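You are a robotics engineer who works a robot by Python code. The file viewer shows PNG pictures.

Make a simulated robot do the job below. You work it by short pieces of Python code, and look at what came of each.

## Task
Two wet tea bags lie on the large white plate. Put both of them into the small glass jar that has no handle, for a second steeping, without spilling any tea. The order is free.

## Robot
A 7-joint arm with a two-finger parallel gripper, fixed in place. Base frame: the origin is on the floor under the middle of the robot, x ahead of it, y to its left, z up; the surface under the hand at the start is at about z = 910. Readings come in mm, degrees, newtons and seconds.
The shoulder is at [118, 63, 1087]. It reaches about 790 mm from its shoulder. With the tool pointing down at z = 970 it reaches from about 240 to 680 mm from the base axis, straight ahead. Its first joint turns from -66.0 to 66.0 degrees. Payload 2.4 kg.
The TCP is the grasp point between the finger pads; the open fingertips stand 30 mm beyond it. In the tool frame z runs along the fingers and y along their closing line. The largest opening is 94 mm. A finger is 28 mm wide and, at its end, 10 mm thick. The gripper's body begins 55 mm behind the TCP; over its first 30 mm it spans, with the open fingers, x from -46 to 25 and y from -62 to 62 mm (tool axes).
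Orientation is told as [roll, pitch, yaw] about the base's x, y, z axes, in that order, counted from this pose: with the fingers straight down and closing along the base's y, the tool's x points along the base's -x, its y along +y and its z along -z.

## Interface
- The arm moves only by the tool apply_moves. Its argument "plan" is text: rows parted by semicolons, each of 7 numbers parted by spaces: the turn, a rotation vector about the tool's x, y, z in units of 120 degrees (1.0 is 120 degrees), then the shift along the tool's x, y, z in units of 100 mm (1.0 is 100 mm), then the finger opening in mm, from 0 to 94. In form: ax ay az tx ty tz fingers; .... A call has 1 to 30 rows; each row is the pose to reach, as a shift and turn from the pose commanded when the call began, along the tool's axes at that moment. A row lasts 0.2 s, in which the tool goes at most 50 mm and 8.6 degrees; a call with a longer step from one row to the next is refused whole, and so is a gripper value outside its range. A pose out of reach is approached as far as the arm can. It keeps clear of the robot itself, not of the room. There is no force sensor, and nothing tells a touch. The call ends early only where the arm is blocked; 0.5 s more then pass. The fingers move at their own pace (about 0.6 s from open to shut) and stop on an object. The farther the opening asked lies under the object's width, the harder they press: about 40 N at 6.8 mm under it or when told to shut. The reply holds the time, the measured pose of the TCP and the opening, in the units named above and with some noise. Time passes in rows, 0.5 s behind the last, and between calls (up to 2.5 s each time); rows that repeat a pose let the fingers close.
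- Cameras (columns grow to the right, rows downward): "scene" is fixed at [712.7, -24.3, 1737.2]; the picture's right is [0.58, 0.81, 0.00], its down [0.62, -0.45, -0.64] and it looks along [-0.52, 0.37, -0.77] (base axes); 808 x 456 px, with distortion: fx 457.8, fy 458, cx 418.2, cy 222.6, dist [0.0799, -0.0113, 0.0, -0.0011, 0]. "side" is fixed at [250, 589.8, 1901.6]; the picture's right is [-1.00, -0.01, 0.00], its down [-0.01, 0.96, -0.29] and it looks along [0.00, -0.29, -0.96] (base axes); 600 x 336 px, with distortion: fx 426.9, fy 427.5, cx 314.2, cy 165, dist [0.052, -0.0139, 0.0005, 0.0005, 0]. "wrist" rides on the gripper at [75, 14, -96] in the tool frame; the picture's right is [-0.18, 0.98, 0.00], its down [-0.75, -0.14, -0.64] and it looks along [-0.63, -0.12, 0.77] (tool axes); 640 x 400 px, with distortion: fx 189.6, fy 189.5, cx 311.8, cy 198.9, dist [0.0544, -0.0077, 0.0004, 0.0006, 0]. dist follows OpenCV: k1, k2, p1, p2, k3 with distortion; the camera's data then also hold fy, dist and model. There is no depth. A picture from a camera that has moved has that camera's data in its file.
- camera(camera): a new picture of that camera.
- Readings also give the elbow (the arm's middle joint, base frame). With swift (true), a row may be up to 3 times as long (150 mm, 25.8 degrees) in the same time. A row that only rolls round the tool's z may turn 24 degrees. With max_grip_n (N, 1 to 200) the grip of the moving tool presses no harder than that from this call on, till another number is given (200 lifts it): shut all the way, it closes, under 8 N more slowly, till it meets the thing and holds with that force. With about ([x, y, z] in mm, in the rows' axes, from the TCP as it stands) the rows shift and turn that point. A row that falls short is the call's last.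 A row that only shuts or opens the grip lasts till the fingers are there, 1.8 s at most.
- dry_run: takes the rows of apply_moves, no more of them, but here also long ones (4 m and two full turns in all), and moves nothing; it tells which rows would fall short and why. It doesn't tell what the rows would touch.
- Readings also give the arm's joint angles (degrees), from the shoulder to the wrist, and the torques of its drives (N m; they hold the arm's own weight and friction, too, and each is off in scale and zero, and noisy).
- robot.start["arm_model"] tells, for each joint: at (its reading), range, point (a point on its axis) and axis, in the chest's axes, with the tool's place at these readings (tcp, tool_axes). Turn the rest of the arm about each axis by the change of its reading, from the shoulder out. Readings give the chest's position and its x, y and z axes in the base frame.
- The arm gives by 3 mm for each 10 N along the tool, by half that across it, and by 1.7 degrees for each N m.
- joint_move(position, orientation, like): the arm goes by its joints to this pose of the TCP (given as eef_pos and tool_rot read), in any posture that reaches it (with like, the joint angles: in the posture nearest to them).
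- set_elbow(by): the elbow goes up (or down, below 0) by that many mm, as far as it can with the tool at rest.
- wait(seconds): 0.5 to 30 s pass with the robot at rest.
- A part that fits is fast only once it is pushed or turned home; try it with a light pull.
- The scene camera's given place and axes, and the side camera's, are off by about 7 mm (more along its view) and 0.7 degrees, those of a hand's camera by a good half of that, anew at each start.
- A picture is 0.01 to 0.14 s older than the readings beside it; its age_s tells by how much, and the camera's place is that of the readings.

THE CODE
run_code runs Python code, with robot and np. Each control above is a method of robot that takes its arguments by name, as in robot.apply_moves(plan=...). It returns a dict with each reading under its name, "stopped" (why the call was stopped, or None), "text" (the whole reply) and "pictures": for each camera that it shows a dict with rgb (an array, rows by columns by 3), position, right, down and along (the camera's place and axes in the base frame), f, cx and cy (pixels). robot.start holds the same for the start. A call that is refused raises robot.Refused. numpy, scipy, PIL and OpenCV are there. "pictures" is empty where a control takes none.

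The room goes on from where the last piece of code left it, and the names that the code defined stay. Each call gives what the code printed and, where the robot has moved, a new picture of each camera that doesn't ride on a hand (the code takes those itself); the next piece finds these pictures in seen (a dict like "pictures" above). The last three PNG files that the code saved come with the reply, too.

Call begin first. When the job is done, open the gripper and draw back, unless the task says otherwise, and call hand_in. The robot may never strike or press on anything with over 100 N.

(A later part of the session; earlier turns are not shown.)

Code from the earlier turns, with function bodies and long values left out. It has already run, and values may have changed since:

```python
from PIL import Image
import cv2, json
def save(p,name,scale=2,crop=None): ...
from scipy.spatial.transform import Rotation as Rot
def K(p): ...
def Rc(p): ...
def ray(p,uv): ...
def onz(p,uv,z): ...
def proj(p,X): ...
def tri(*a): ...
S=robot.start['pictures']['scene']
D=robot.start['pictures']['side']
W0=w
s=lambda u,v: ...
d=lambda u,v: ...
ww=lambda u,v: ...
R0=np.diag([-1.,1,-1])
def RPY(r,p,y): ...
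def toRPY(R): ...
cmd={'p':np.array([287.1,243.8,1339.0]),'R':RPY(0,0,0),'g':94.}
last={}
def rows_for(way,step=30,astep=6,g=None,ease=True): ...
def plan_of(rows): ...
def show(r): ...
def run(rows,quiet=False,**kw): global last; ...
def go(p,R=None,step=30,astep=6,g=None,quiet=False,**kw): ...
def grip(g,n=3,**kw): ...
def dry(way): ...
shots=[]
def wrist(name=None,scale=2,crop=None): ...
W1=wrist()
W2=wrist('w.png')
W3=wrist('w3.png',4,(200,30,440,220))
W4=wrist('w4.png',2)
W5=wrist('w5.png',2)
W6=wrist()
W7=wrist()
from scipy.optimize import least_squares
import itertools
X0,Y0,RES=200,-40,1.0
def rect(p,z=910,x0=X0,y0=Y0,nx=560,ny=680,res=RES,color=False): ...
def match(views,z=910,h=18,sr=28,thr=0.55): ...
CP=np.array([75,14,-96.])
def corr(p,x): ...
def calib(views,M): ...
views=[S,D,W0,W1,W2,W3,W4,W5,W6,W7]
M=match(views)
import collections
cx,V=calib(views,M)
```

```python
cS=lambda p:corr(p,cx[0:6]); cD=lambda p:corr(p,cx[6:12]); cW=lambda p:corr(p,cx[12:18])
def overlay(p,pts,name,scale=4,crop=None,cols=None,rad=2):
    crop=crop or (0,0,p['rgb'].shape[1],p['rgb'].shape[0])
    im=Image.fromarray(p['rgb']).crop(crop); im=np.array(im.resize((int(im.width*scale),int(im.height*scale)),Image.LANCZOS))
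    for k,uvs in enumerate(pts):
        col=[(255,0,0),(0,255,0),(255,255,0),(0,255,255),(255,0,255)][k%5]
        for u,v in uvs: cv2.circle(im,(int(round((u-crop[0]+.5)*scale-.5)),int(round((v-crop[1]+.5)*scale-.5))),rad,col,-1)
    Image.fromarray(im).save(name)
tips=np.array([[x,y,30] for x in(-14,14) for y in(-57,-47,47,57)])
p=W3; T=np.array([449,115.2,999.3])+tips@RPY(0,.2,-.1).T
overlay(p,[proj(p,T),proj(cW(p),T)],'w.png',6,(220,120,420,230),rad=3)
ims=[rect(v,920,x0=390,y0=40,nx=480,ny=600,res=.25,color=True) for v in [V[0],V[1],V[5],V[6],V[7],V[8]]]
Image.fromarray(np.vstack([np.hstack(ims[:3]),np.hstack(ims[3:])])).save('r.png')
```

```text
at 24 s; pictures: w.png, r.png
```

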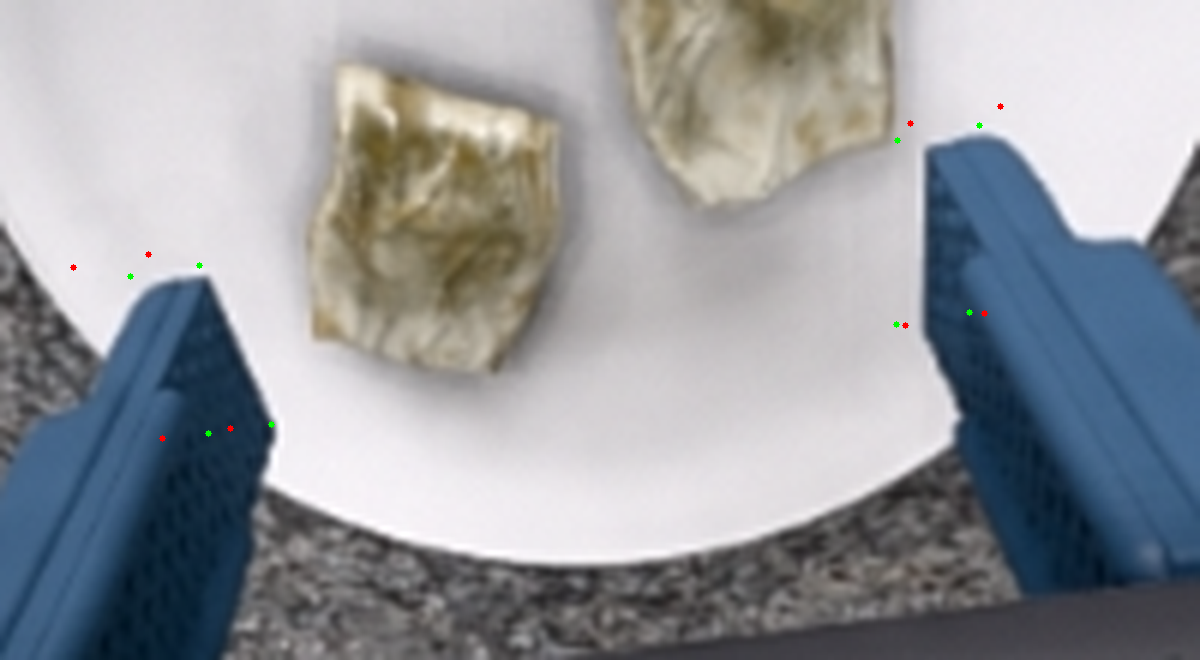

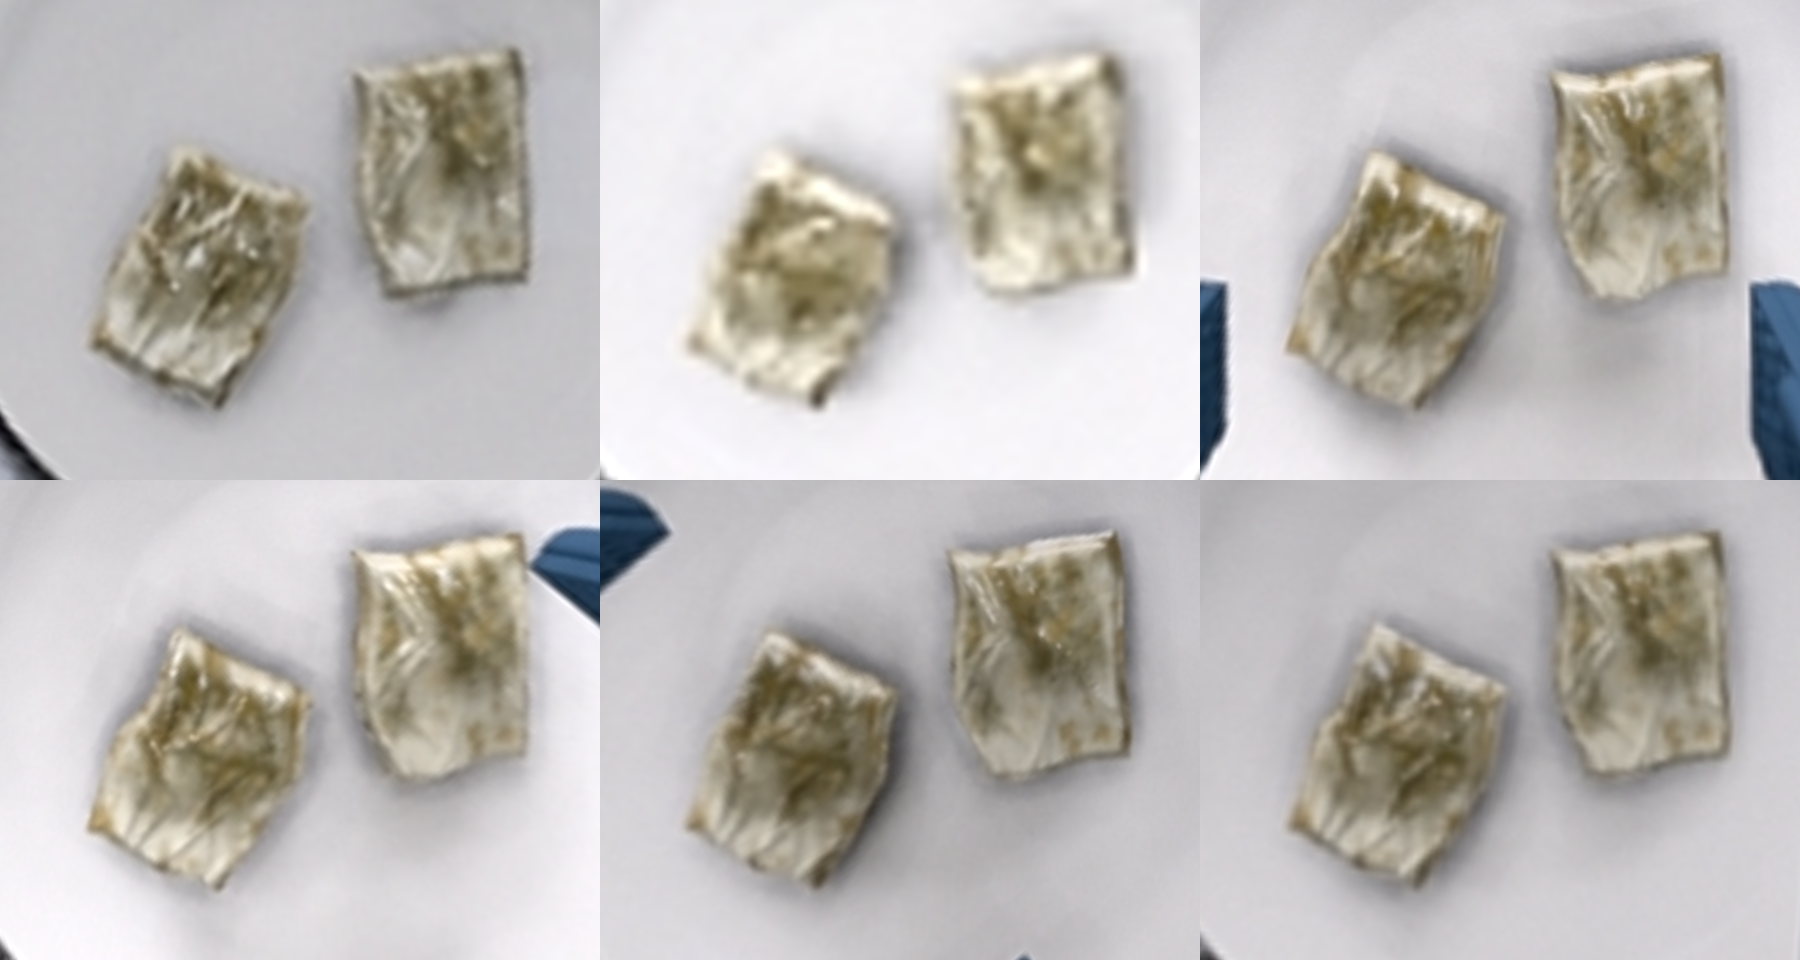

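```python
# fingertip observations in tool frame
Wt=dict(W3); Rt=RPY(0,.2,-.1); Wt['position']=Rt.T@(W3['position']-np.array([449,115.2,999.3])); Wt['right'],Wt['down'],Wt['along']=(Rt.T@Rc(W3)).T
print(Wt['position'],Rc(Wt).T.round(3))
f6=lambda u,v:(220+(u+.5)/6-.5,120+(v+.5)/6-.5)
tipobs=np.array([f6(207,277),f6(274,430),f6(927,150),f6(925,330)])
def calib(views,M):
    nW=len(views)-2
    I=np.array([m[0] for m in M]);J=np.array([m[1] for m in M]);A=np.array([m[2] for m in M]);B=np.array([m[3] for m in M])
    def vs(x): return [corr(views[0],x[0:6]),corr(views[1],x[6:12])]+[corr(v,x[12:18]+x[19+6*k:25+6*k]) for k,v in enumerate(views[2:])]
    def res(x):
        V=vs(x);O=np.array([v['position'] for v in V]);RR=np.array([Rc(v) for v in V]);z=910+x[18]
        def hit(I,A):
            d=np.einsum('nij,nj->ni',RR[I],A);return (O[I]+d*((z-O[I][:,2])/d[:,2])[:,None])[:,:2]
        e=(hit(I,A)-hit(J,B)).ravel()/1.0
        e=np.sign(e)*np.sqrt(np.log1p(e*e))
        hw=x[-1]+14
        tp=(proj(corr(Wt,x[12:18]),[[hw,-47,30],[-hw,-47,30],[hw,47,30],[-hw,47,30]])-tipobs).ravel()/0.7
        pr=np.r_[x[0:3]/[7,7,12],x[3:6]/.7,x[6:9]/[7,7,12],x[9:12]/.7,x[12:15]/[4,4,8],x[15:18]/.4,x[18]/3,(x[19:-1].reshape(-1,6)/[.5,.5,.5,.1,.1,.1]).ravel(),x[-1]/1.5,tp]
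        return np.r_[e,pr]
    x=np.zeros(20+6*nW); so=least_squares(res,x,max_nfev=60)
    e=np.abs(so.fun[:2*len(M)]);print('n',len(M),'median',np.median(e),'frac>1.5',(e>1.5).mean(),'tip res',so.fun[-8:].round(1),so.x[-1])
    sd=np.sqrt(np.diag(np.linalg.inv(so.jac.T@so.jac)))
    print('scene',so.x[:6].round(2),'side',so.x[6:12].round(2),'wrist',so.x[12:18].round(2),sd[12:18].round(2),'z',910+so.x[18],sd[18])
    return so.x,vs(so.x)
cx,V=calib(views,M)
def circ(c,r,n=90): 
    t=np.linspace(0,2*np.pi,n,endpoint=False); return np.c_[c[0]+r*np.cos(t),c[1]+r*np.sin(t),np.full(n,c[2])]
def fitcirc(obs,x0):
    def res(x):
        o=[]
        for p,uvs in obs:
            for uv in uvs:
                P=onz(p,uv,x[2]); o.append(np.hypot(P[0]-x[0],P[1]-x[1])-x[3])
        return o
    so=least_squares(res,x0); print(so.x.round(1),np.round(so.fun,1)); return so.x
def C(x0,y0,sc): return lambda u,v:(x0+(u+.5)/sc-.5,y0+(v+.5)/sc-.5)
s8=C(450,165,8);d10=C(245,240,10);w6=C(340,10,6)
jar=fitcirc([(V[0],[s8(*q) for q in[(478,200),(520,148),(590,130),(660,150),(710,195),(720,235),(690,283),(620,301),(570,297)]]),
 (V[2],[w6(*q) for q in[(1000,194),(1065,240),(1050,320),(960,420),(850,470),(797,420),(815,325),(920,222)]]),
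 (V[1],[d10(*q) for q in[(200,375),(518,345),(480,250),(430,212),(250,495)]])],[308,552,1038,33])
pit=fitcirc([(V[0],[s8(*q) for q in[(125,275),(190,190),(310,162),(450,195),(530,270),(548,350),(500,435),(380,478)]]),
 (V[2],[w6(*q) for q in[(290,780),(360,705),(510,648),(600,680),(634,760)]]),
 (V[1],[d(*q) for q in[(480,600),(510,665),(575,693),(650,672),(682,610),(665,550)]])],[368,390,1158,45])
print('spout',tri((V[0],s8(150,458)),(V[1],d(578,478))))
print('handle',tri((V[2],w6(722,625)),(V[1],d(624,808))))
print('fridge',onz(V[1],d(400,1098),910),onz(V[0],s(780,232),910),onz(V[0],s(1190,580),910),onz(V[2],w6(880,110),910),onz(V[2],w6(650,860),910))
print('counter edge',onz(V[1],d(906,1000),910),onz(V[1],d(906,100),910))
for z in (1000,1100,1200,1400): print('fridge handle?',onz(V[0],(510,115),z))
def ry(p,uv,y):
    o,dd=ray(p,uv); return o+dd*(y-o[1])/dd[1]
print([ry(V[0],uv,610).round() for uv in[(510,115),(541,10),(570,10),(525,175)]])
```

```text
[ 75.17223181  16.06942476 -98.43819966] [[-0.182  0.983 -0.001]
 [-0.752 -0.139 -0.644]
 [-0.634 -0.116  0.765]]
n 2484 median 0.11152219694005819 frac>1.5 0.021739130434782608 tip res [-0.  -0.   0.5  0.3 -2.   0.2 -2.4  0. ] -0.5722136043741071
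scene [ 7.04  4.74 11.11  0.06  0.29  0.23] side [ 4.570e+00 -4.000e+00  1.528e+01  1.000e-02  1.500e-01 -0.000e+00] wrist [-3.94 -0.57 -9.7  -0.1  -0.15  0.38] [0.32 0.33 0.66 0.04 0.08 0.11] z 907.7794274712022 0.7054350817321298
[ 309.   550.7 1037.5   30.9] [-0.5 -1.5  0.1 -0.2  0.1  0.3  0.4 -0.6  0.  -0.3  0.2  1.  -0.6  1.
 -0.9  0.8 -0.3 -1.   0.4  0.9  0.7 -0.1]
[ 367.   389.  1155.6   44.4] [ 0.4  1.1  0.2  0.2 -0.2 -0.2  0.6  0.7  0.3 -0.4 -0.4 -0.9  0.1  0.3
 -1.3 -0.8  2.1  0.6 -2.5]
spout (array([ 372.4,  333.4, 1152.7]), [0.6, 0.6])
handle (array([ 350.3,  475.7, 1106.6]), [0.4, 0.4])
fridge [490.55773253 604.46313908 910.        ] [336.31200612 604.36831463 910.        ] [681.75562091 604.14164404 910.        ] [269.65071796 602.88978077 910.        ] [546.8395161  604.80634392 910.        ]
counter edge [216.87013649 553.23763956 910.        ] [215.0460375   -7.19273987 910.        ]
fridge handle? [  70.70610022  742.50868758 1000.        ]
fridge handle? [ 159.3546628   637.90294715 1100.        ]
fridge handle? [ 248.00322537  533.29720671 1200.        ]
fridge handle? [ 425.30035052  324.08572584 1400.        ]
[array([ 183.,  610., 1127.]), array([ 205.,  610., 1353.]), array([ 262.,  610., 1374.]), array([ 258.,  610., 1010.])]
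at 24 s; pictures: none, as the robot has not moved
```

```python
def wrist(name=None,scale=2,crop=None):
    r=robot.camera(camera='wrist'); p=r['pictures']['wrist']; p['tp']=np.array(r['eef_pos']); p['tR']=RPY(*r['tool_rot']); p['w']=r['width']; shots.append(p)
    if name: save(p,name,scale,crop)
    return p
ps=[wrist() for i in range(3)]
for p in ps: print(p['tp'],p['tR'].T@(p['position']-p['tp']))
Wt['position']=np.mean([p['tR'].T@(p['position']-p['tp']) for p in ps],0)
Wt['right'],Wt['down'],Wt['along']=np.mean([(p['tR'].T@Rc(p)).T for p in ps],0)
cx,V=calib(views,M)
jar=fitcirc([(V[0],[s8(*q) for q in[(478,200),(520,148),(590,130),(660,150),(710,195),(720,235),(690,283),(620,301),(570,297)]]),
 (V[2],[w6(*q) for q in[(1000,194),(1065,240),(1050,320),(960,420),(850,470),(797,420),(815,325),(920,222)]]),
 (V[1],[d10(*q) for q in[(200,375),(518,345),(480,250),(430,212),(250,495)]])],[308,552,1038,33])
r1=lambda k,u,v:(V[k],proj(V[k],[390+v*.25,40+u*.25,920])[0]) 
for rpy in [(0,0,90),(0,-20,70),(0,-30,90),(0,-45,90),(0,-45,60),(0,20,-90),(0,0,0)]:
    print(rpy); dry([([280,300,1300],RPY(*rpy)),([305,540,1300],RPY(*rpy)),([309,550,1070],RPY(*rpy))])
```

```text
Traceback (most recent call last):
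  File "code8", line 6, in <module>
    ps=[wrist() for i in range(3)]
        ~~~~~^^
  File "code8", line 3, in wrist
    r=robot.camera(camera='wrist'); p=r['pictures']['wrist']; p['tp']=np.array(r['eef_pos']); p['tR']=RPY(*r['tool_rot']); p['w']=r['width']; shots.append(p)
                                                                               ~^^^^^^^^^^^
KeyError: 'eef_pos'
at 24 s; pictures: none, as the robot has not moved
```

```python
RWT=Rc(Wt); u_,_,vt_=np.linalg.svd(RWT); RWT=u_@vt_
def wrist(name=None,scale=2,crop=None):
    r=robot.camera(camera='wrist'); p=r['pictures']['wrist']; p['tR']=Rc(p)@RWT.T; p['tp']=p['position']-p['tR']@CP; shots.append(p)
    if name: save(p,name,scale,crop)
    return p
r=robot.wait(seconds=1); show(r); p=wrist(); print(p['tp'],toRPY(p['tR']))
Wt['position']=CP.copy()
cx,V=calib(views,M)
jar=fitcirc([(V[0],[s8(*q) for q in[(478,200),(520,148),(590,130),(660,150),(710,195),(720,235),(690,283),(620,301),(570,297)]]),
 (V[2],[w6(*q) for q in[(1000,194),(1065,240),(1050,320),(960,420),(850,470),(797,420),(815,325),(920,222)]]),
 (V[1],[d10(*q) for q in[(200,375),(518,345),(480,250),(430,212),(250,495)]])],[308,552,1038,33])
for rpy in [(0,0,90),(0,-20,70),(0,-30,90),(0,-45,90),(0,-45,60),(0,20,-90),(0,0,0)]:
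    print(rpy); dry([([280,300,1300],RPY(*rpy)),([305,540,1300],RPY(*rpy)),([309,550,1070],RPY(*rpy))])
```

```text
t 25.2 pos [440.0, 138.6, 1101.3] rot [0.0, 0.1, -0.1] w 93.9 stopped None | cmd [ 440.  140. 1100.] [-0.  0. -0.] 
   q [-8.1, -13.3, 10.9, 107.1, -0.1, 62.2, 21.5] tau [-0.05, -0.28, -7.63, -2.92, 0.03, 0.03, -0.05] elbow [207.6, 47.8, 1400.3]
[ 439.54221039  140.23267914 1102.24657276] [-0.14825854  0.29619487 -0.24559087]
n 2484 median 0.10955508889485228 frac>1.5 0.021739130434782608 tip res [ 0.5  0.   0.9  0.3 -0.6  0.1 -1.2 -0. ] -0.6196450003819606
scene [8.33 3.16 9.74 0.07 0.29 0.23] side [ 4.48 -3.05 12.72  0.02  0.15 -0.  ] wrist [ -2.45   0.47 -11.24  -0.09  -0.14   0.38] [0.32 0.33 0.65 0.04 0.08 0.11] z 909.4225854712604 0.7033112970510532
[ 309.1  552.3 1039.3   30.9] [-0.5 -1.5  0.1 -0.2  0.1  0.3  0.4 -0.6  0.  -0.3  0.2  1.  -0.6  1.
 -0.8  0.8 -0.3 -1.   0.4  0.9  0.7 -0.1]
(0, 0, 90)
would fall short: row 2, 3 (row 2: joint 6 at its end (1 is at the shoulder); short by 96.0 mm and 0.0 degrees; another posture of the arm reaches the last pose)
(0, -20, 70)
every row is in reach
(0, -30, 90)
every row is in reach
(0, -45, 90)
every row is in reach
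(0, -45, 60)
every row is in reach
(0, 20, -90)
every row is in reach
(0, 0, 0)
would fall short: row 2, 3 (row 2: joint 6 at its end (1 is at the shoulder); short by 94.0 mm and 0.0 degrees; another posture of the arm reaches the last pose)
at 25 s; pictures: scene, side
```

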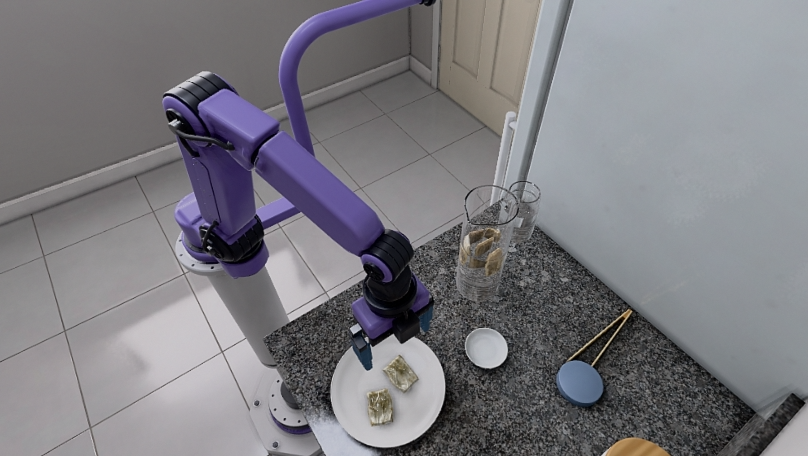

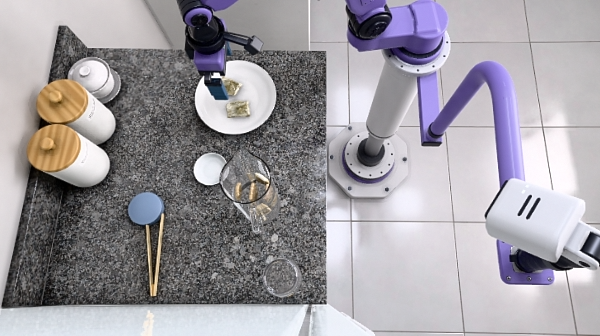

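```python
def box(x0,x1,y0,y1,z0,z1,st=6):
    g=np.stack(np.meshgrid(*[np.linspace(a,b,max(2,int((b-a)/st)+1)) for a,b in((x0,x1),(y0,y1),(z0,z1))],indexing='ij'),-1).reshape(-1,3); return g
def hand(g):
    h=g/2
    return {'fing':np.vstack([box(-14,14,h,h+10,0,30,3),box(-14,14,-h-10,-h,0,30,3),box(-14,14,h,h+16,-55,0),box(-14,14,-h-16,-h,-55,0)]),
     'body':np.vstack([box(-46,25,-62,62,-85,-55),box(-50,40,-65,65,-130,-85),box(-48,48,-48,48,-240,-130,12)]),
     'cam':box(50,110,-15,43,-135,-80)}
PIT=np.array([367,389.5]);JAR=np.array([309,552.3,1039.3])
def clear(p,R,g=45):
    out={}
    for k,pts in hand(g).items():
        P=p+pts@R.T
        def cyl(c,r,z1): return np.hypot(np.maximum(np.hypot(P[:,0]-c[0],P[:,1]-c[1])-r,0),np.maximum(P[:,2]-z1,0)).min()
        dp=min(cyl(PIT,48,1158),cyl((372,345),15,1158),cyl((351,470),12,1145),cyl((355,450),14,1145))
        for n,v in(('pit',dp),('fridge',604-P[:,1].max()),('jar',min(cyl(JAR,33,JAR[2]),cyl(JAR,40,JAR[2]-18))),('table',P[:,2].min()-910)):
            if n not in out or v<out[n][0]: out[n]=(round(float(v)),k)
    return out
def check(way,g=45):
    best={}
    for p,R,_ in rows_for(way,10,3):
        for n,v in clear(p,R,g).items():
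            if n not in best or v[0]<best[n][0]: best[n]=v+(p.round().tolist(),)
    print(best)
way=[([350,200,1200],RPY(0,-20,30)),([260,380,1250],RPY(0,-45,45)),([250,490,1170],RPY(0,-60,45))]
check(way); dry(way)
for th,yw in[(60,45),(70,45),(70,35),(70,55),(80,45)]:
    R=RPY(0,-th,yw); p=JAR+[0,0,5]-R@np.array([14,0,30.]); print(th,yw,p.round(),clear(p,R)); dry(way+[(p,R)])
```

```text
{'pit': (43, 'fing', [255.0, 431.0, 1213.0]), 'fridge': (68, 'fing', [250.0, 490.0, 1170.0]), 'jar': (110, 'fing', [250.0, 490.0, 1170.0]), 'table': (162, 'fing', [438.0, 141.0, 1102.0])}
every row is in reach
60 45 [ 296.  539. 1071.] {'pit': (18, 'body'), 'fridge': (19, 'fing'), 'jar': (5, 'fing'), 'table': (106, 'cam')}
every row is in reach
70 45 [ 292.  536. 1068.] {'pit': (28, 'body'), 'fridge': (22, 'fing'), 'jar': (5, 'fing'), 'table': (82, 'cam')}
every row is in reach
70 35 [ 290.  539. 1068.] {'pit': (41, 'fing'), 'fridge': (20, 'fing'), 'jar': (5, 'fing'), 'table': (82, 'cam')}
every row is in reach
70 55 [ 296.  533. 1068.] {'pit': (13, 'body'), 'fridge': (25, 'fing'), 'jar': (5, 'fing'), 'table': (82, 'cam')}
every row is in reach
80 45 [ 290.  533. 1063.] {'pit': (37, 'fing'), 'fridge': (25, 'fing'), 'jar': (5, 'fing'), 'table': (59, 'cam')}
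every row is in reach
at 25 s; pictures: scene, side
```

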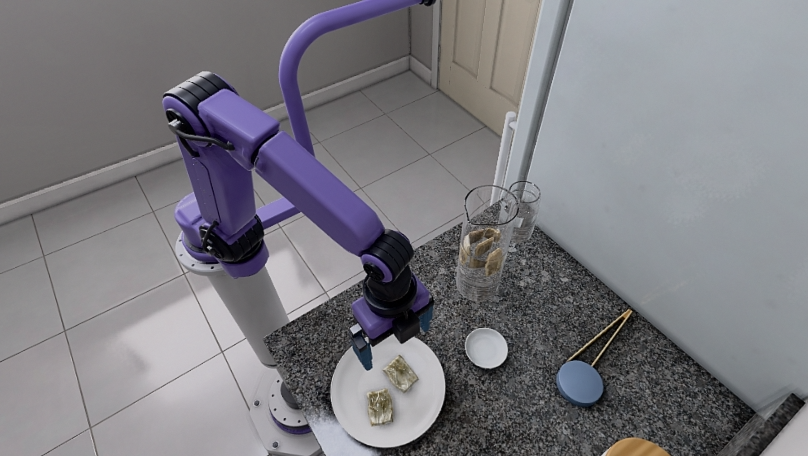

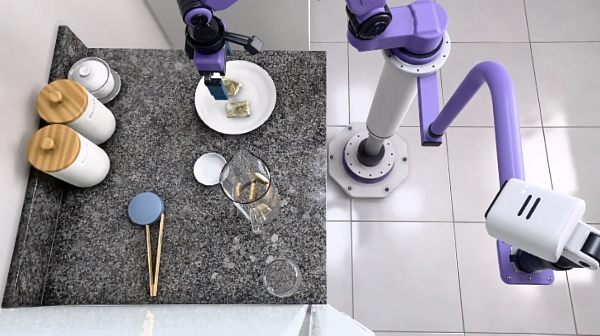

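```python
go(*way[0],g=50); go(*way[1]); J0=wrist()
go([250,490,1170],RPY(0,-55,42),step=20); J1=wrist('w.png')
```

```text
t 27.3 pos [349.1, 199.8, 1200.5] rot [-0.2, -19.9, 30.0] w 49.9 stopped None | cmd [ 350.  200. 1200.] [  0. -20.  30.] 
   q [-13.4, -27.0, -17.2, 116.9, -4.3, 60.7, 11.7] tau [-0.27, -0.11, -3.45, -3.61, 0.02, -0.28, 0.02] elbow [86.0, -3.2, 1408.6]
t 29.8 pos [259.7, 379.8, 1248.4] rot [-0.1, -44.8, 44.8] w 49.9 stopped None | cmd [ 260.  380. 1250.] [ -0. -45.  45.] 
   q [-44.2, -27.0, -19.1, 117.8, -27.3, 43.1, 40.0] tau [0.19, -0.49, -4.18, -3.85, -0.25, -0.56, -0.11] elbow [71.8, 26.4, 1403.4]
t 32.2 pos [250.1, 489.1, 1169.1] rot [0.0, -54.8, 42.1] w 49.9 stopped None | cmd [ 250.  490. 1170.] [  0. -55.  42.] 
   q [-54.5, -24.7, 2.2, 121.2, -76.0, 30.6, 97.5] tau [0.14, -0.29, -7.29, -3.26, -0.49, 0.02, -0.07] elbow [87.0, 145.8, 1406.9]
at 32 s; pictures: scene, side, w.png
```

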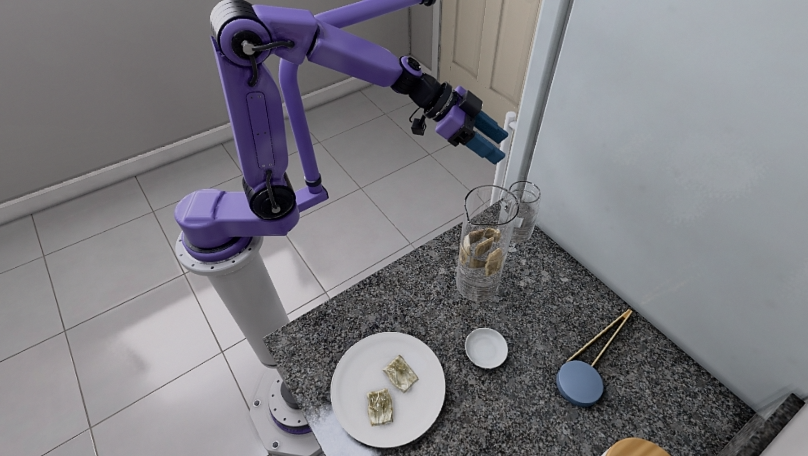

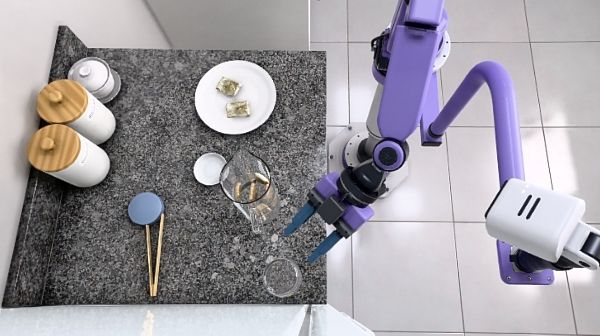

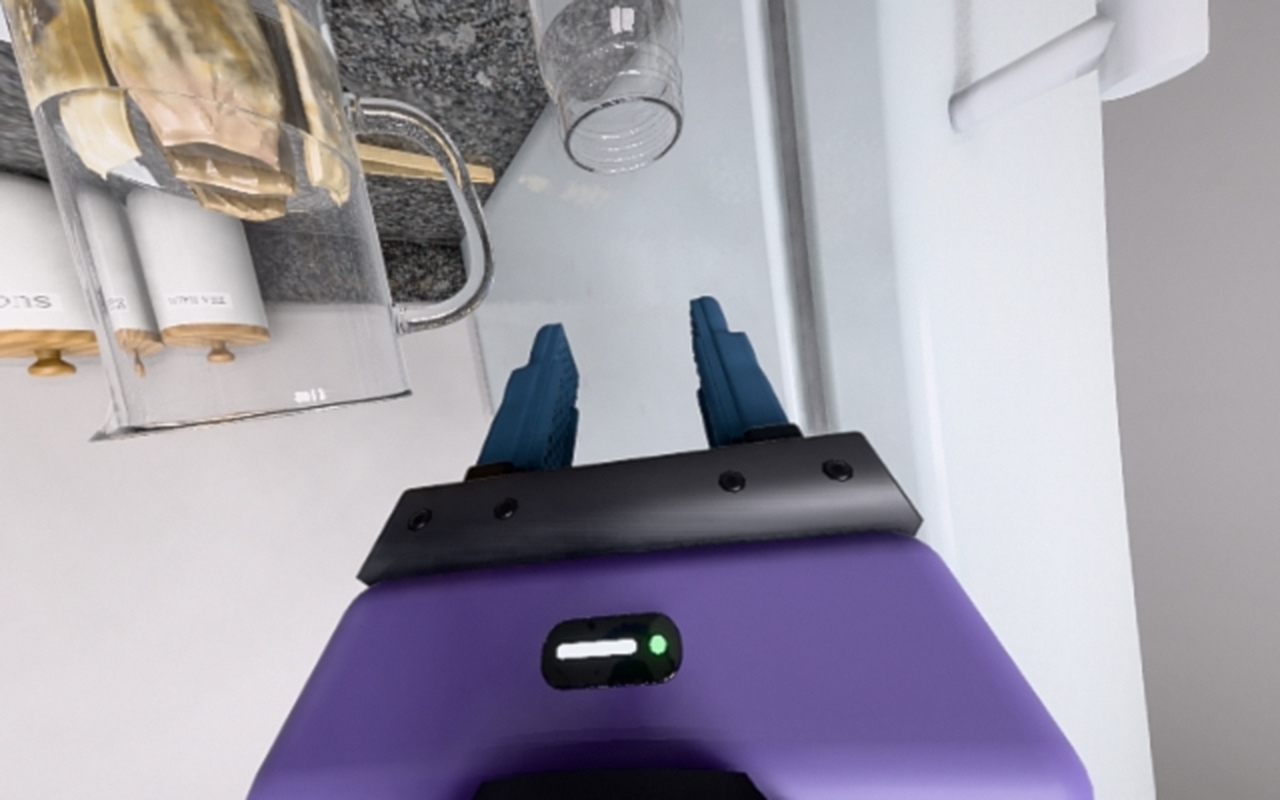

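```python
w2=[([280,522,1115],RPY(0,-65,42))]; check(w2,50)
go(*w2[0],step=15); robot.wait(seconds=.5); J2=wrist('w.png')
overlay(cW(J2),[proj(cW(J2),circ(JAR,31,40))],'w2.png',6,(240,0,400,170))
overlay(cW(J1),[proj(cW(J1),circ(JAR,31,40))],'w1.png',6,(240,0,400,110))
```

```text
{'pit': (35, 'fing', [278.0, 520.0, 1118.0]), 'fridge': (34, 'fing', [280.0, 522.0, 1115.0]), 'jar': (50, 'fing', [280.0, 522.0, 1115.0]), 'table': (139, 'cam', [280.0, 522.0, 1115.0])}
t 34.0 pos [279.5, 521.2, 1113.5] rot [0.2, -65.1, 41.9] w 49.9 stopped None | cmd [ 280.  522. 1115.] [ -0. -65.  42.] 
   q [-47.1, -32.5, 18.3, 122.2, -117.2, 38.6, 141.4] tau [0.16, -0.66, -9.19, -2.65, -0.46, 0.75, -0.01] elbow [111.1, 214.0, 1388.0]
at 35 s; pictures: scene, side, w.png, w2.png, w1.png
```

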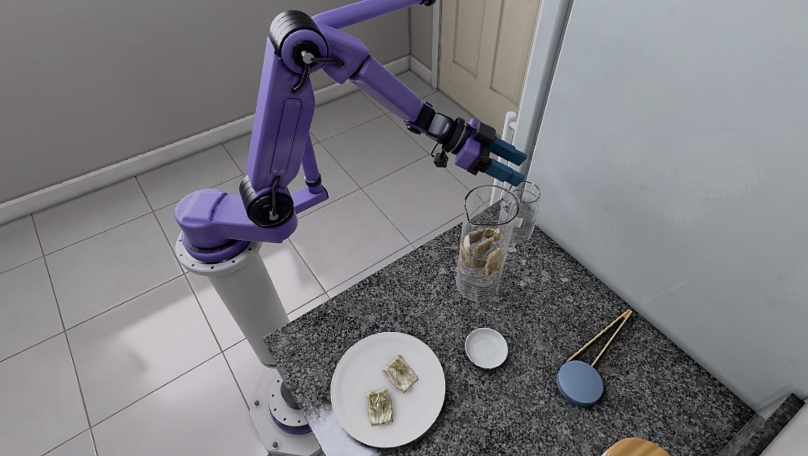

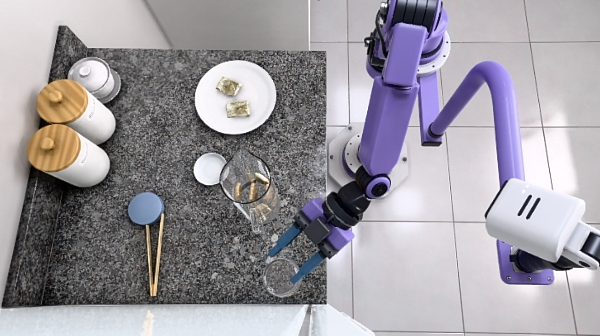

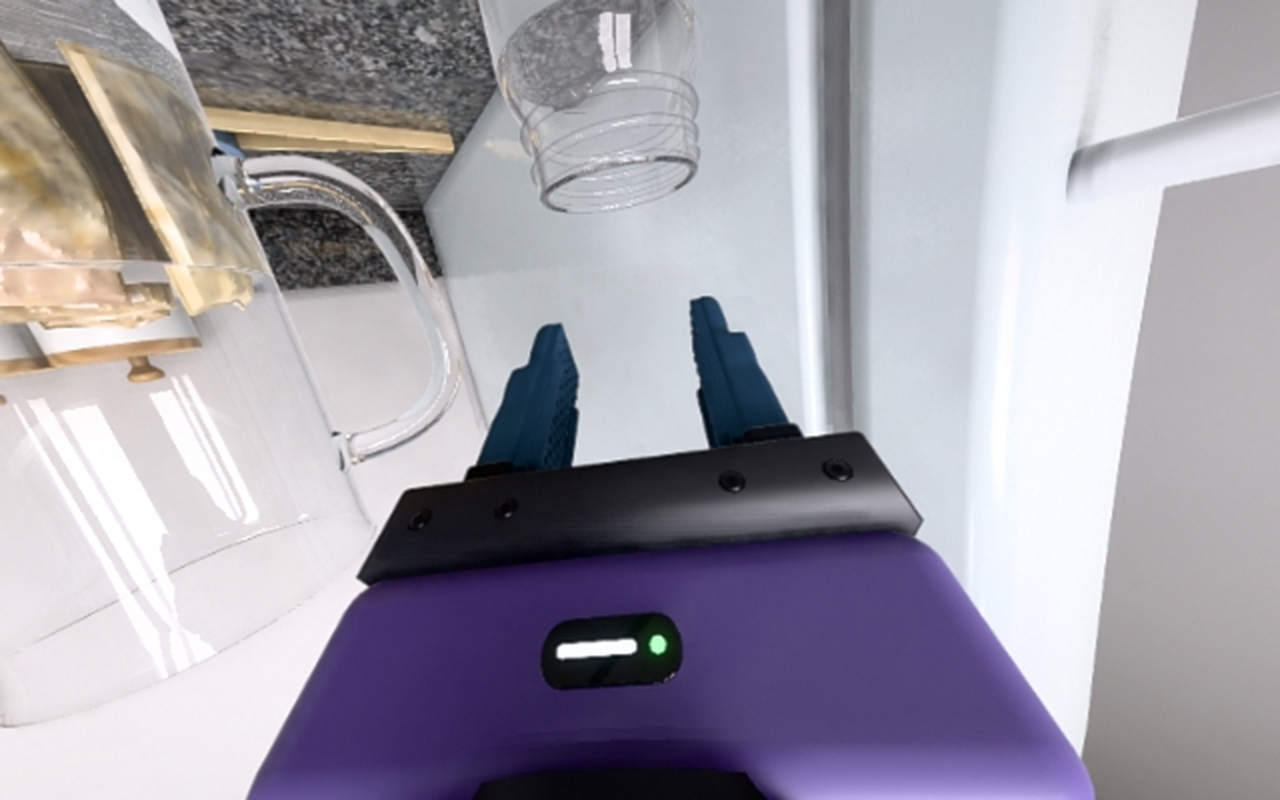

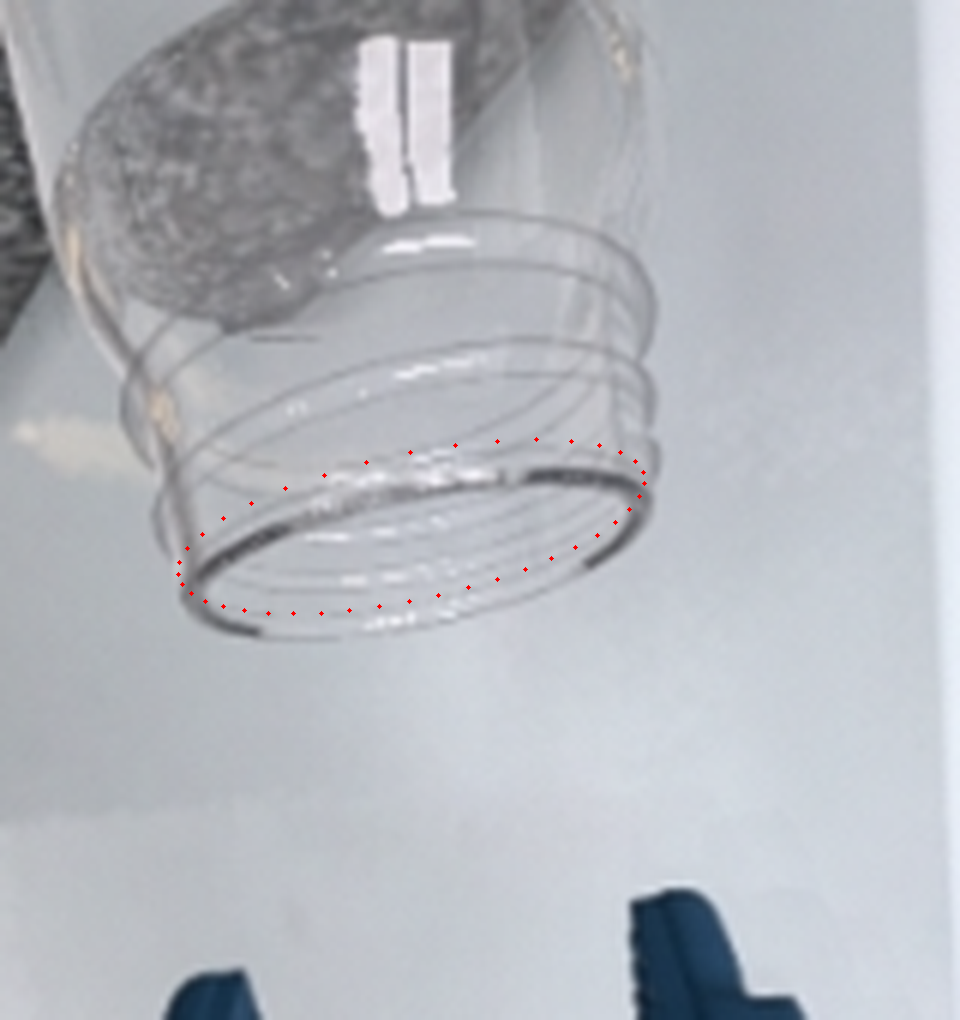

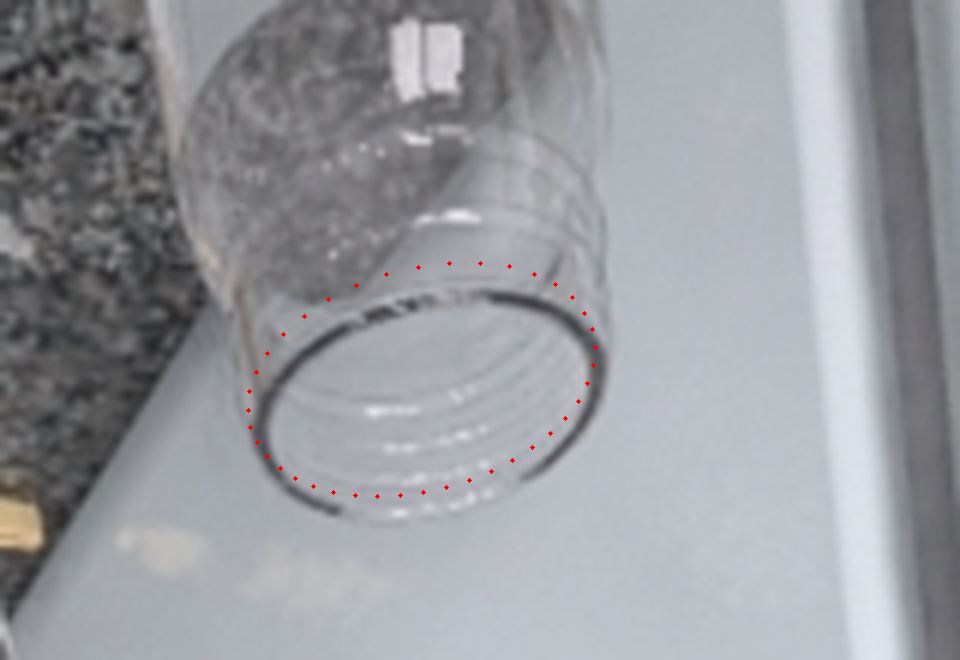

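```python
def fitcirc2(obs,x0):
    def res(x):
        o=[]
        for p,uvs,wt in obs:
            q=proj(p,circ(x[:3],x[3],1440))
            for uv in uvs: o.append(wt*np.hypot(np.linalg.norm(q-uv,axis=1).min(),0.2))
        return o
    so=least_squares(res,x0,diff_step=2e-4); print(so.x.round(1),np.round(so.fun,1)); return so.x
j6=C(240,0,6)
o1=(cW(J1),[j6(*q) for q in[(262,425),(290,360),(370,316),(490,295),(560,312),(598,365),(580,425),(530,474),(420,513),(335,510),(280,475)]],1)
o2=(cW(J2),[j6(*q) for q in[(190,592),(230,557),(290,528),(420,490),(540,476),(610,479),(645,500),(625,540),(590,566),(400,622),(255,631),(205,615)]],1)
oS=(V[0],[s8(*q) for q in[(478,200),(520,148),(590,130),(660,150),(710,195),(720,235),(690,283),(620,301),(570,297)]],.5)
oD=(V[1],[d10(*q) for q in[(200,375),(518,345),(480,250),(430,212),(250,495)]],.7)
o0=(V[2],[w6(*q) for q in[(1000,194),(1065,240),(1050,320),(960,420),(850,470),(797,420),(815,325),(920,222)]],.5)
a=fitcirc2([o1,o2],[309,552,1043,30]); b=fitcirc2([o1,o2,oS,oD,o0],[309,552,1043,30])
# bag height map by plane sweep
Vs=[V[k] for k in (0,4,5,6,7,8)]
zs=np.arange(908,936,1.0); cost=[]
for z in zs:
    ims=[]
    for v in Vs:
        im=rect(v,z,x0=390,y0=40,nx=240,ny=300,res=.5,color=True).astype('f4'); g=np.log(im[...,2]+10)-0.6*np.log(im[...,0]+10)
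        g=cv2.GaussianBlur(g,(0,0),1.2)-cv2.GaussianBlur(g,(0,0),6); g/=np.sqrt(cv2.GaussianBlur(g*g,(0,0),8))+1e-3; ims.append(g)
    cost.append(cv2.GaussianBlur(np.var(ims,0),(0,0),5))
H=zs[np.argmin(cost,0)]
np.set_printoptions(linewidth=220)
print('y   ',(40+np.arange(40,290,10)*.5).astype(int))
for i in range(20,220,10): print(390+i*.5,(H[i,40:290:10]-900).astype(int))
```

```text
[ 310.1  554.2 1042.    30.7] [0.4 0.7 0.5 0.4 0.2 0.2 0.2 0.5 0.4 0.4 0.6 1.  0.2 0.4 0.3 0.4 0.2 0.2
 0.4 0.3 0.5 0.2 0.2]
[ 309.1  553.1 1042.5   30.5] [0.7 0.3 0.9 0.8 0.3 0.3 0.5 0.8 0.7 0.6 0.5 0.7 0.3 0.4 0.3 0.3 0.4 0.3
 0.3 0.2 0.6 0.4 0.5 0.3 0.6 0.5 0.7 0.4 0.1 0.6 0.6 0.8 0.4 0.4 0.7 0.7
 0.2 0.1 0.8 0.6 0.7 0.4 0.7 1.2 0.6]
y    [ 60  65  70  75  80  85  90  95 100 105 110 115 120 125 130 135 140 145 150 155 160 165 170 175 180]
400.0 [13 23 25 16 17 19 19 24 19 34 34 19 32 20 20 20 20 22 21 20 21 20 20 18  9]
405.0 [14  8 11 15 17 19 22 24 33 21 35 12 19 20 21 22 22 24 24 23 23 21 20 19 11]
410.0 [22 17 34 16 16 25 34 18 35  9 31 28 21 21 22 24 25 26 26 25 25 22 21 19 26]
415.0 [24 35 15 18 14 16 18 18 20 35 35 17 20 21 22 25 27 28 27 26 25 23 20 17 30]
420.0 [31 31  8 18 24 20 18 18 22 22 19 21 18 20 20 26 27 29 28 27 26 23 20 17  8]
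425.0 [13 18 16 21 22 22 19 19 17 18 25 21 20 19 22 25 27 28 28 28 26 24 22 18 14]
430.0 [35  8 18 23 25 26 22 19 15 18 20 21 19 18 23 25 26 28 28 28 26 25 21 19 19]
435.0 [33  8 18 24 28 27 26 25 25 23 22 19 19 20 22 25 26 26 26 26 25 24 20 18 17]
440.0 [16 18 17 23 28 28 27 27 25 26 26 20 20 20 22 24 25 25 25 25 24 22 19 19 18]
445.0 [18 16 17 24 27 27 27 27 26 27 27 26 21 20 22 24 23 23 23 22 22 21 19 18 18]
450.0 [17 18 22 24 26 27 28 28 28 28 27 26 24 18 19 23 23 23 23 22 21 20 18 17 18]
455.0 [17 19 22 25 27 28 29 28 27 28 26 25 20 18 17 22 22 23 22 21 20 20 18 17 17]
460.0 [18 19 22 26 27 27 28 28 27 27 26 19 19 19 20 21 21 22 22 21 19 18 17 17 13]
465.0 [18 18 22 24 26 26 26 26 26 26 24 17 19 26 20 19 21 22 22 21 19 17 16 14  8]
470.0 [19 19 21 23 24 25 25 25 24 23 20 18 24  8 20 19 21 21 20 20 18 14 12  8 35]
475.0 [20 20 21 23 23 24 25 24 22 22 21 21 12  8  8  9 14 14 14  9 10  8  8  8 33]
480.0 [20 20 21 22 22 23 23 22 22 21 20 17 12  9  8 16  8 14 10  8 19 16 24 13 35]
485.0 [20 20 21 21 21 21 22 22 22 21 23 11  8 29 15 20  8 28 35 35 35 10  8 12 35]
490.0 [14 20 20 21 21 21 21 20 21 21 17 18 17 28 27 16 35 34 35 35 18  8 21 13 35]
495.0 [35 11 15 18 20 21 20 20 20 23 16 18 16 16 18 22 20 32 27 33 33 12 13 11 35]
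at 35 s; pictures: none, as the robot has not moved
```

```python
JAR=np.array([309.5,553.5,1042.5])
go([250,490,1170],RPY(0,-55,42),step=20,quiet=True); go(*way[1],quiet=True); go(*way[0],quiet=True)
def tipPose(tip,R): return np.array(tip,float)-R@np.array([0,0,30.])
RA=RPY(0,7,2.5)
go([430,160,1060],RPY(0,0,2.5),quiet=True)
go(tipPose([448,152,950],RA),RA,g=52,step=20); show(robot.wait(seconds=.5))
A1=wrist('w.png',4,(200,60,440,240))
def gridview(p,z,name,x0=390,y0=40,nx=130,ny=160,res=.2,pts=[]):
    im=rect(p,z,x0=x0,y0=y0,nx=int(nx/res),ny=int(ny/res),res=res,color=True).copy()
    for x in range(x0,x0+nx,10):
        for y in range(y0,y0+ny,10): cv2.circle(im,(int((y-y0)/res),int((x-x0)/res)),1,(255,0,0),-1)
        cv2.putText(im,str(x),(0,int((x-x0)/res)+4),0,.4,(200,0,0))
    for y in range(y0,y0+ny,10): cv2.putText(im,str(y),(int((y-y0)/res)-10,12),0,.4,(200,0,0))
    for P in pts: cv2.circle(im,(int((P[1]-y0)/res),int((P[0]-x0)/res)),3,(0,160,0),-1)
    Image.fromarray(im).save(name)
gridview(cW(A1),920,'g.png')
h2=lambda u,v:(u/2-.25,v/2-.25)
plate=fitcirc2([(V[4],[h2(*q) for q in[(464,200),(806,200),(630,14),(635,381),(510,75),(760,75),(520,335)]],1),
 (V[6],[h2(*q) for q in[(438,200),(859,200),(640,421),(470,330),(830,300),(500,50),(790,35)]],1),
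 (V[7],[h2(*q) for q in[(398,200),(826,200),(615,419),(440,325),(450,55),(770,45)]],1),
 (V[0],[s(*q) for q in[(152,720),(496,715),(335,545),(320,891)]],1)],[442,115,928,95])
```

```text
t 43.8 pos [451.1, 150.9, 978.5] rot [-0.2, 6.9, 2.6] w 51.8 stopped None | cmd [451.7 152.2 979.8] [0.  7.  2.5] 
   q [-2.2, -21.1, 30.8, 107.0, 3.0, 48.8, 18.5] tau [0.03, -0.23, -10.08, -1.97, 0.0, 0.08, -0.04] elbow [294.8, 73.6, 1355.9]
t 44.3 pos [450.9, 150.9, 978.7] rot [-0.2, 6.9, 2.6] w 51.8 stopped None | cmd [451.7 152.2 979.8] [0.  7.  2.5] 
   q [-2.2, -21.1, 30.7, 107.1, 3.0, 48.7, 18.5] tau [0.0, -0.34, -10.0, -1.98, 0.06, 0.16, -0.05] elbow [289.1, 72.3, 1356.5]
[440.3 120.6 929.1  99.3] [0.3 0.4 1.2 0.4 0.7 1.  0.6 0.6 0.5 0.3 0.8 0.7 0.4 0.5 0.9 0.2 0.6 0.4 1.9 1.  0.3 0.2 0.2 0.9]
at 44 s; pictures: scene, side, w.png, g.png
```

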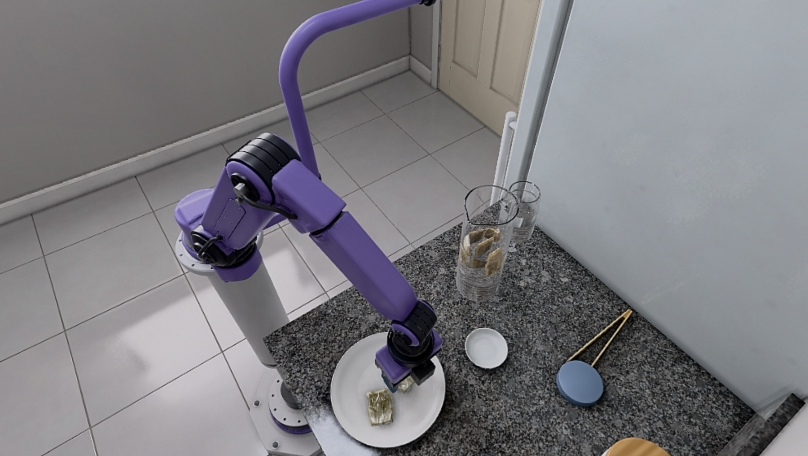

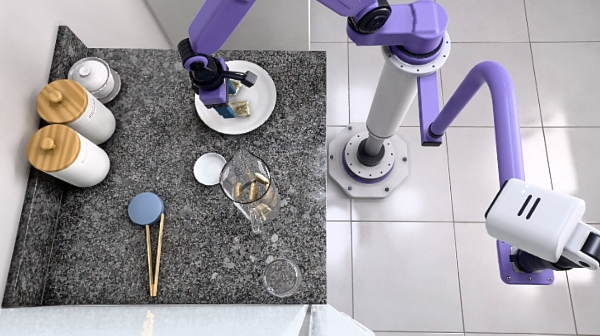

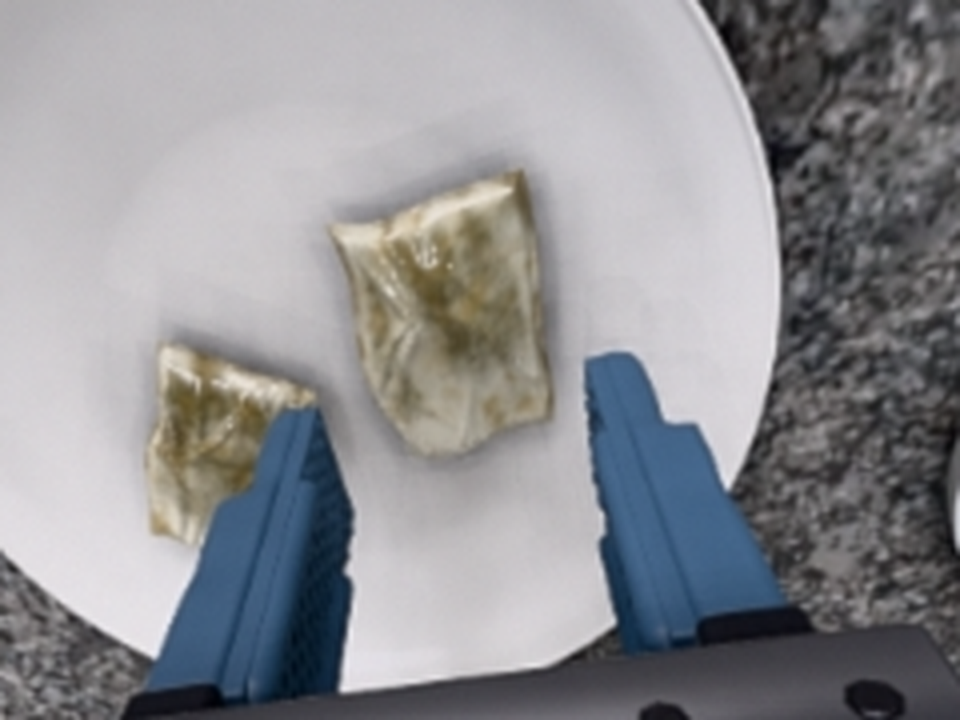

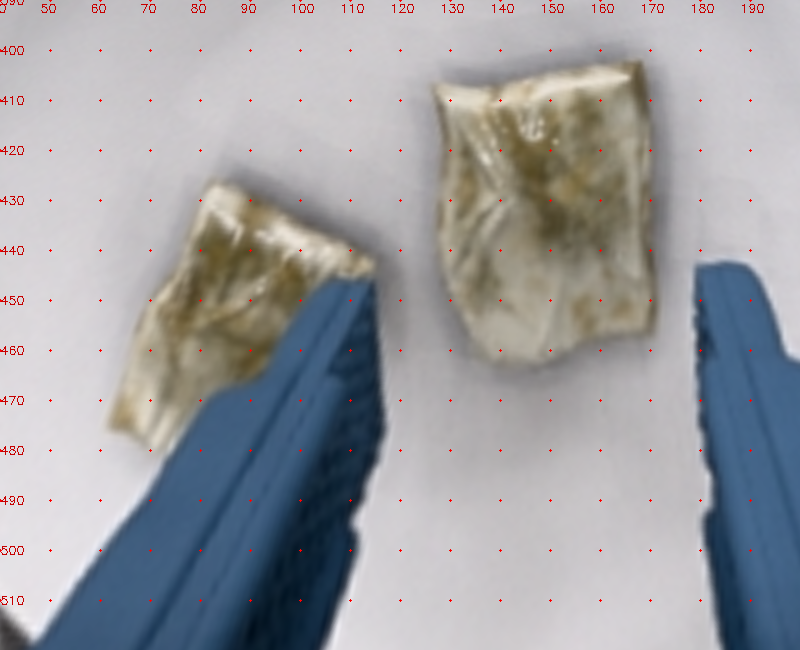

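```python
def lowest(r):
    R=RPY(*r['tool_rot']);P=np.array(r['eef_pos'])+np.array([[x,y,30] for x in(-14,14) for y in(-30,30)])@R.T; return P[:,2].min().round(1)
for z in (932,924,920):
    r=go(tipPose([446,151.3,z],RA),RA,g=51,step=8,quiet=True); r=robot.wait(seconds=.5); print(z,r['eef_pos'],r['tool_rot'],lowest(r),r['joint torques'])
A2=wrist('w.png',5,(220,80,420,230)); print(A2['tp'])
```

```text
932 [448.7, 151.1, 962.5] [-0.2, 6.9, 2.6] 930.9 [0.01, -0.23, -9.86, -2.03, 0.07, 0.17, -0.06]
924 [448.8, 150.3, 953.9] [-0.2, 6.9, 2.6] 922.3 [0.04, -0.32, -10.12, -1.98, 0.06, 0.16, -0.05]
920 [449.9, 152.2, 950.2] [-0.2, 6.9, 2.6] 918.6 [0.05, -0.27, -9.92, -1.97, 0.07, 0.16, -0.05]
[448.30648233 152.44818723 949.81451678]
at 48 s; pictures: scene, side, w.png
```

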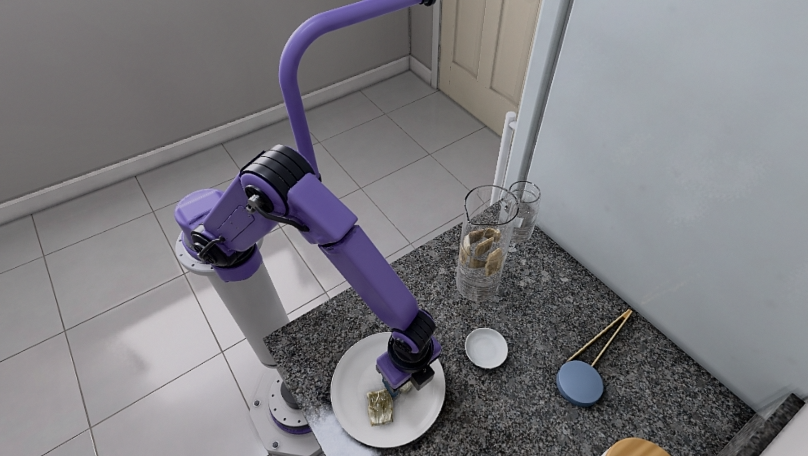

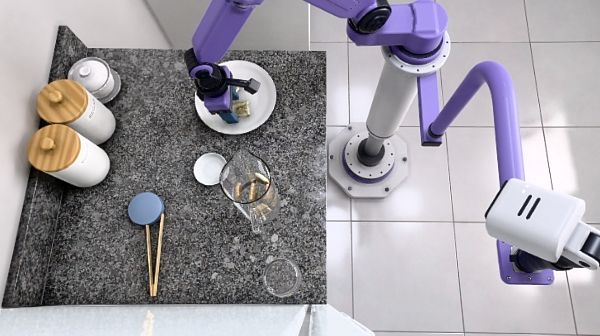

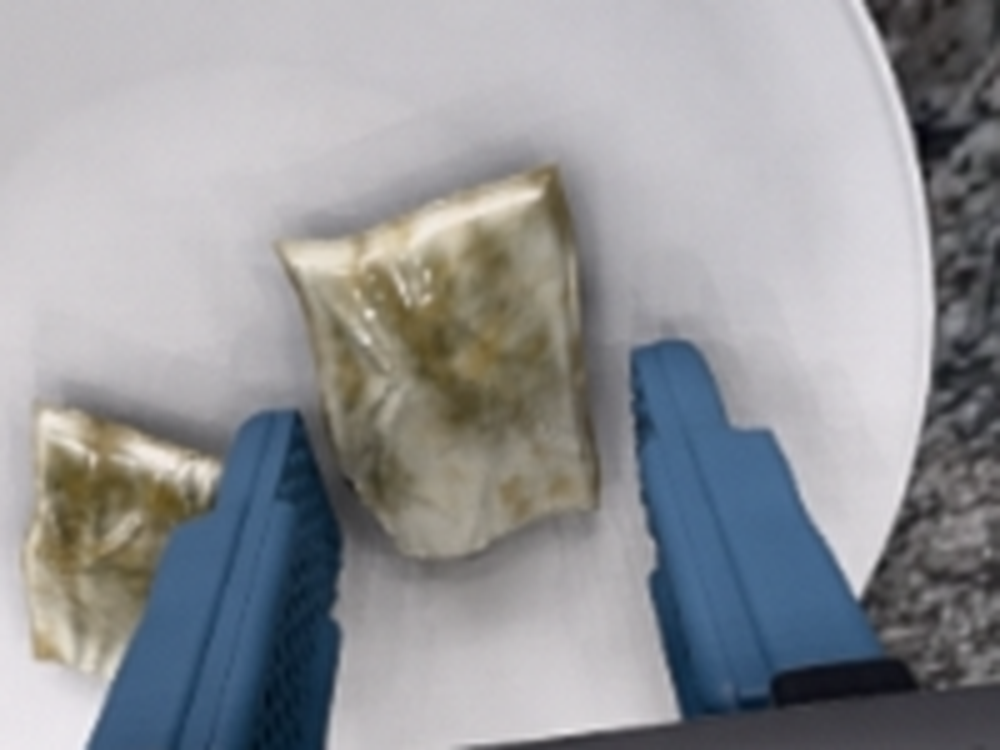

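```python
def probe(xy,R,z0,zmin,dz=1.0):
    base=None
    z=z0
    while z>=zmin:
        go(tipPose([xy[0],xy[1],z],R),R,quiet=True); r=robot.wait(seconds=.5); t=np.array(r['joint torques'])
        print(z,r['eef_pos'],r['tool_rot'],lowest(r),t)
        if base is None: base=t
        elif t[2]-base[2]>0.7: print('touch'); return z
        z-=dz
    return z+dz
zA=probe((446,150.5),RA,919,915)
A3=wrist('w.png',5,(220,80,420,230)); print(A3['tp'])
```

```text
919 [448.7, 150.4, 949.1] [-0.1, 7.0, 2.6] 917.6 [-0.01 -0.26 -9.9  -2.    0.06  0.16 -0.05]
918.0 [448.8, 149.8, 948.2] [-0.1, 6.8, 2.6] 916.7 [-0.05 -0.3  -9.56 -1.91  0.05  0.06 -0.04]
917.0 [448.8, 149.8, 948.1] [0.0, 6.8, 2.7] 916.7 [ 0.14 -0.36 -8.95 -1.58  0.1  -0.1  -0.11]
touch
[447.94470936 152.14370028 947.44275934]
at 51 s; pictures: scene, side, w.png
```

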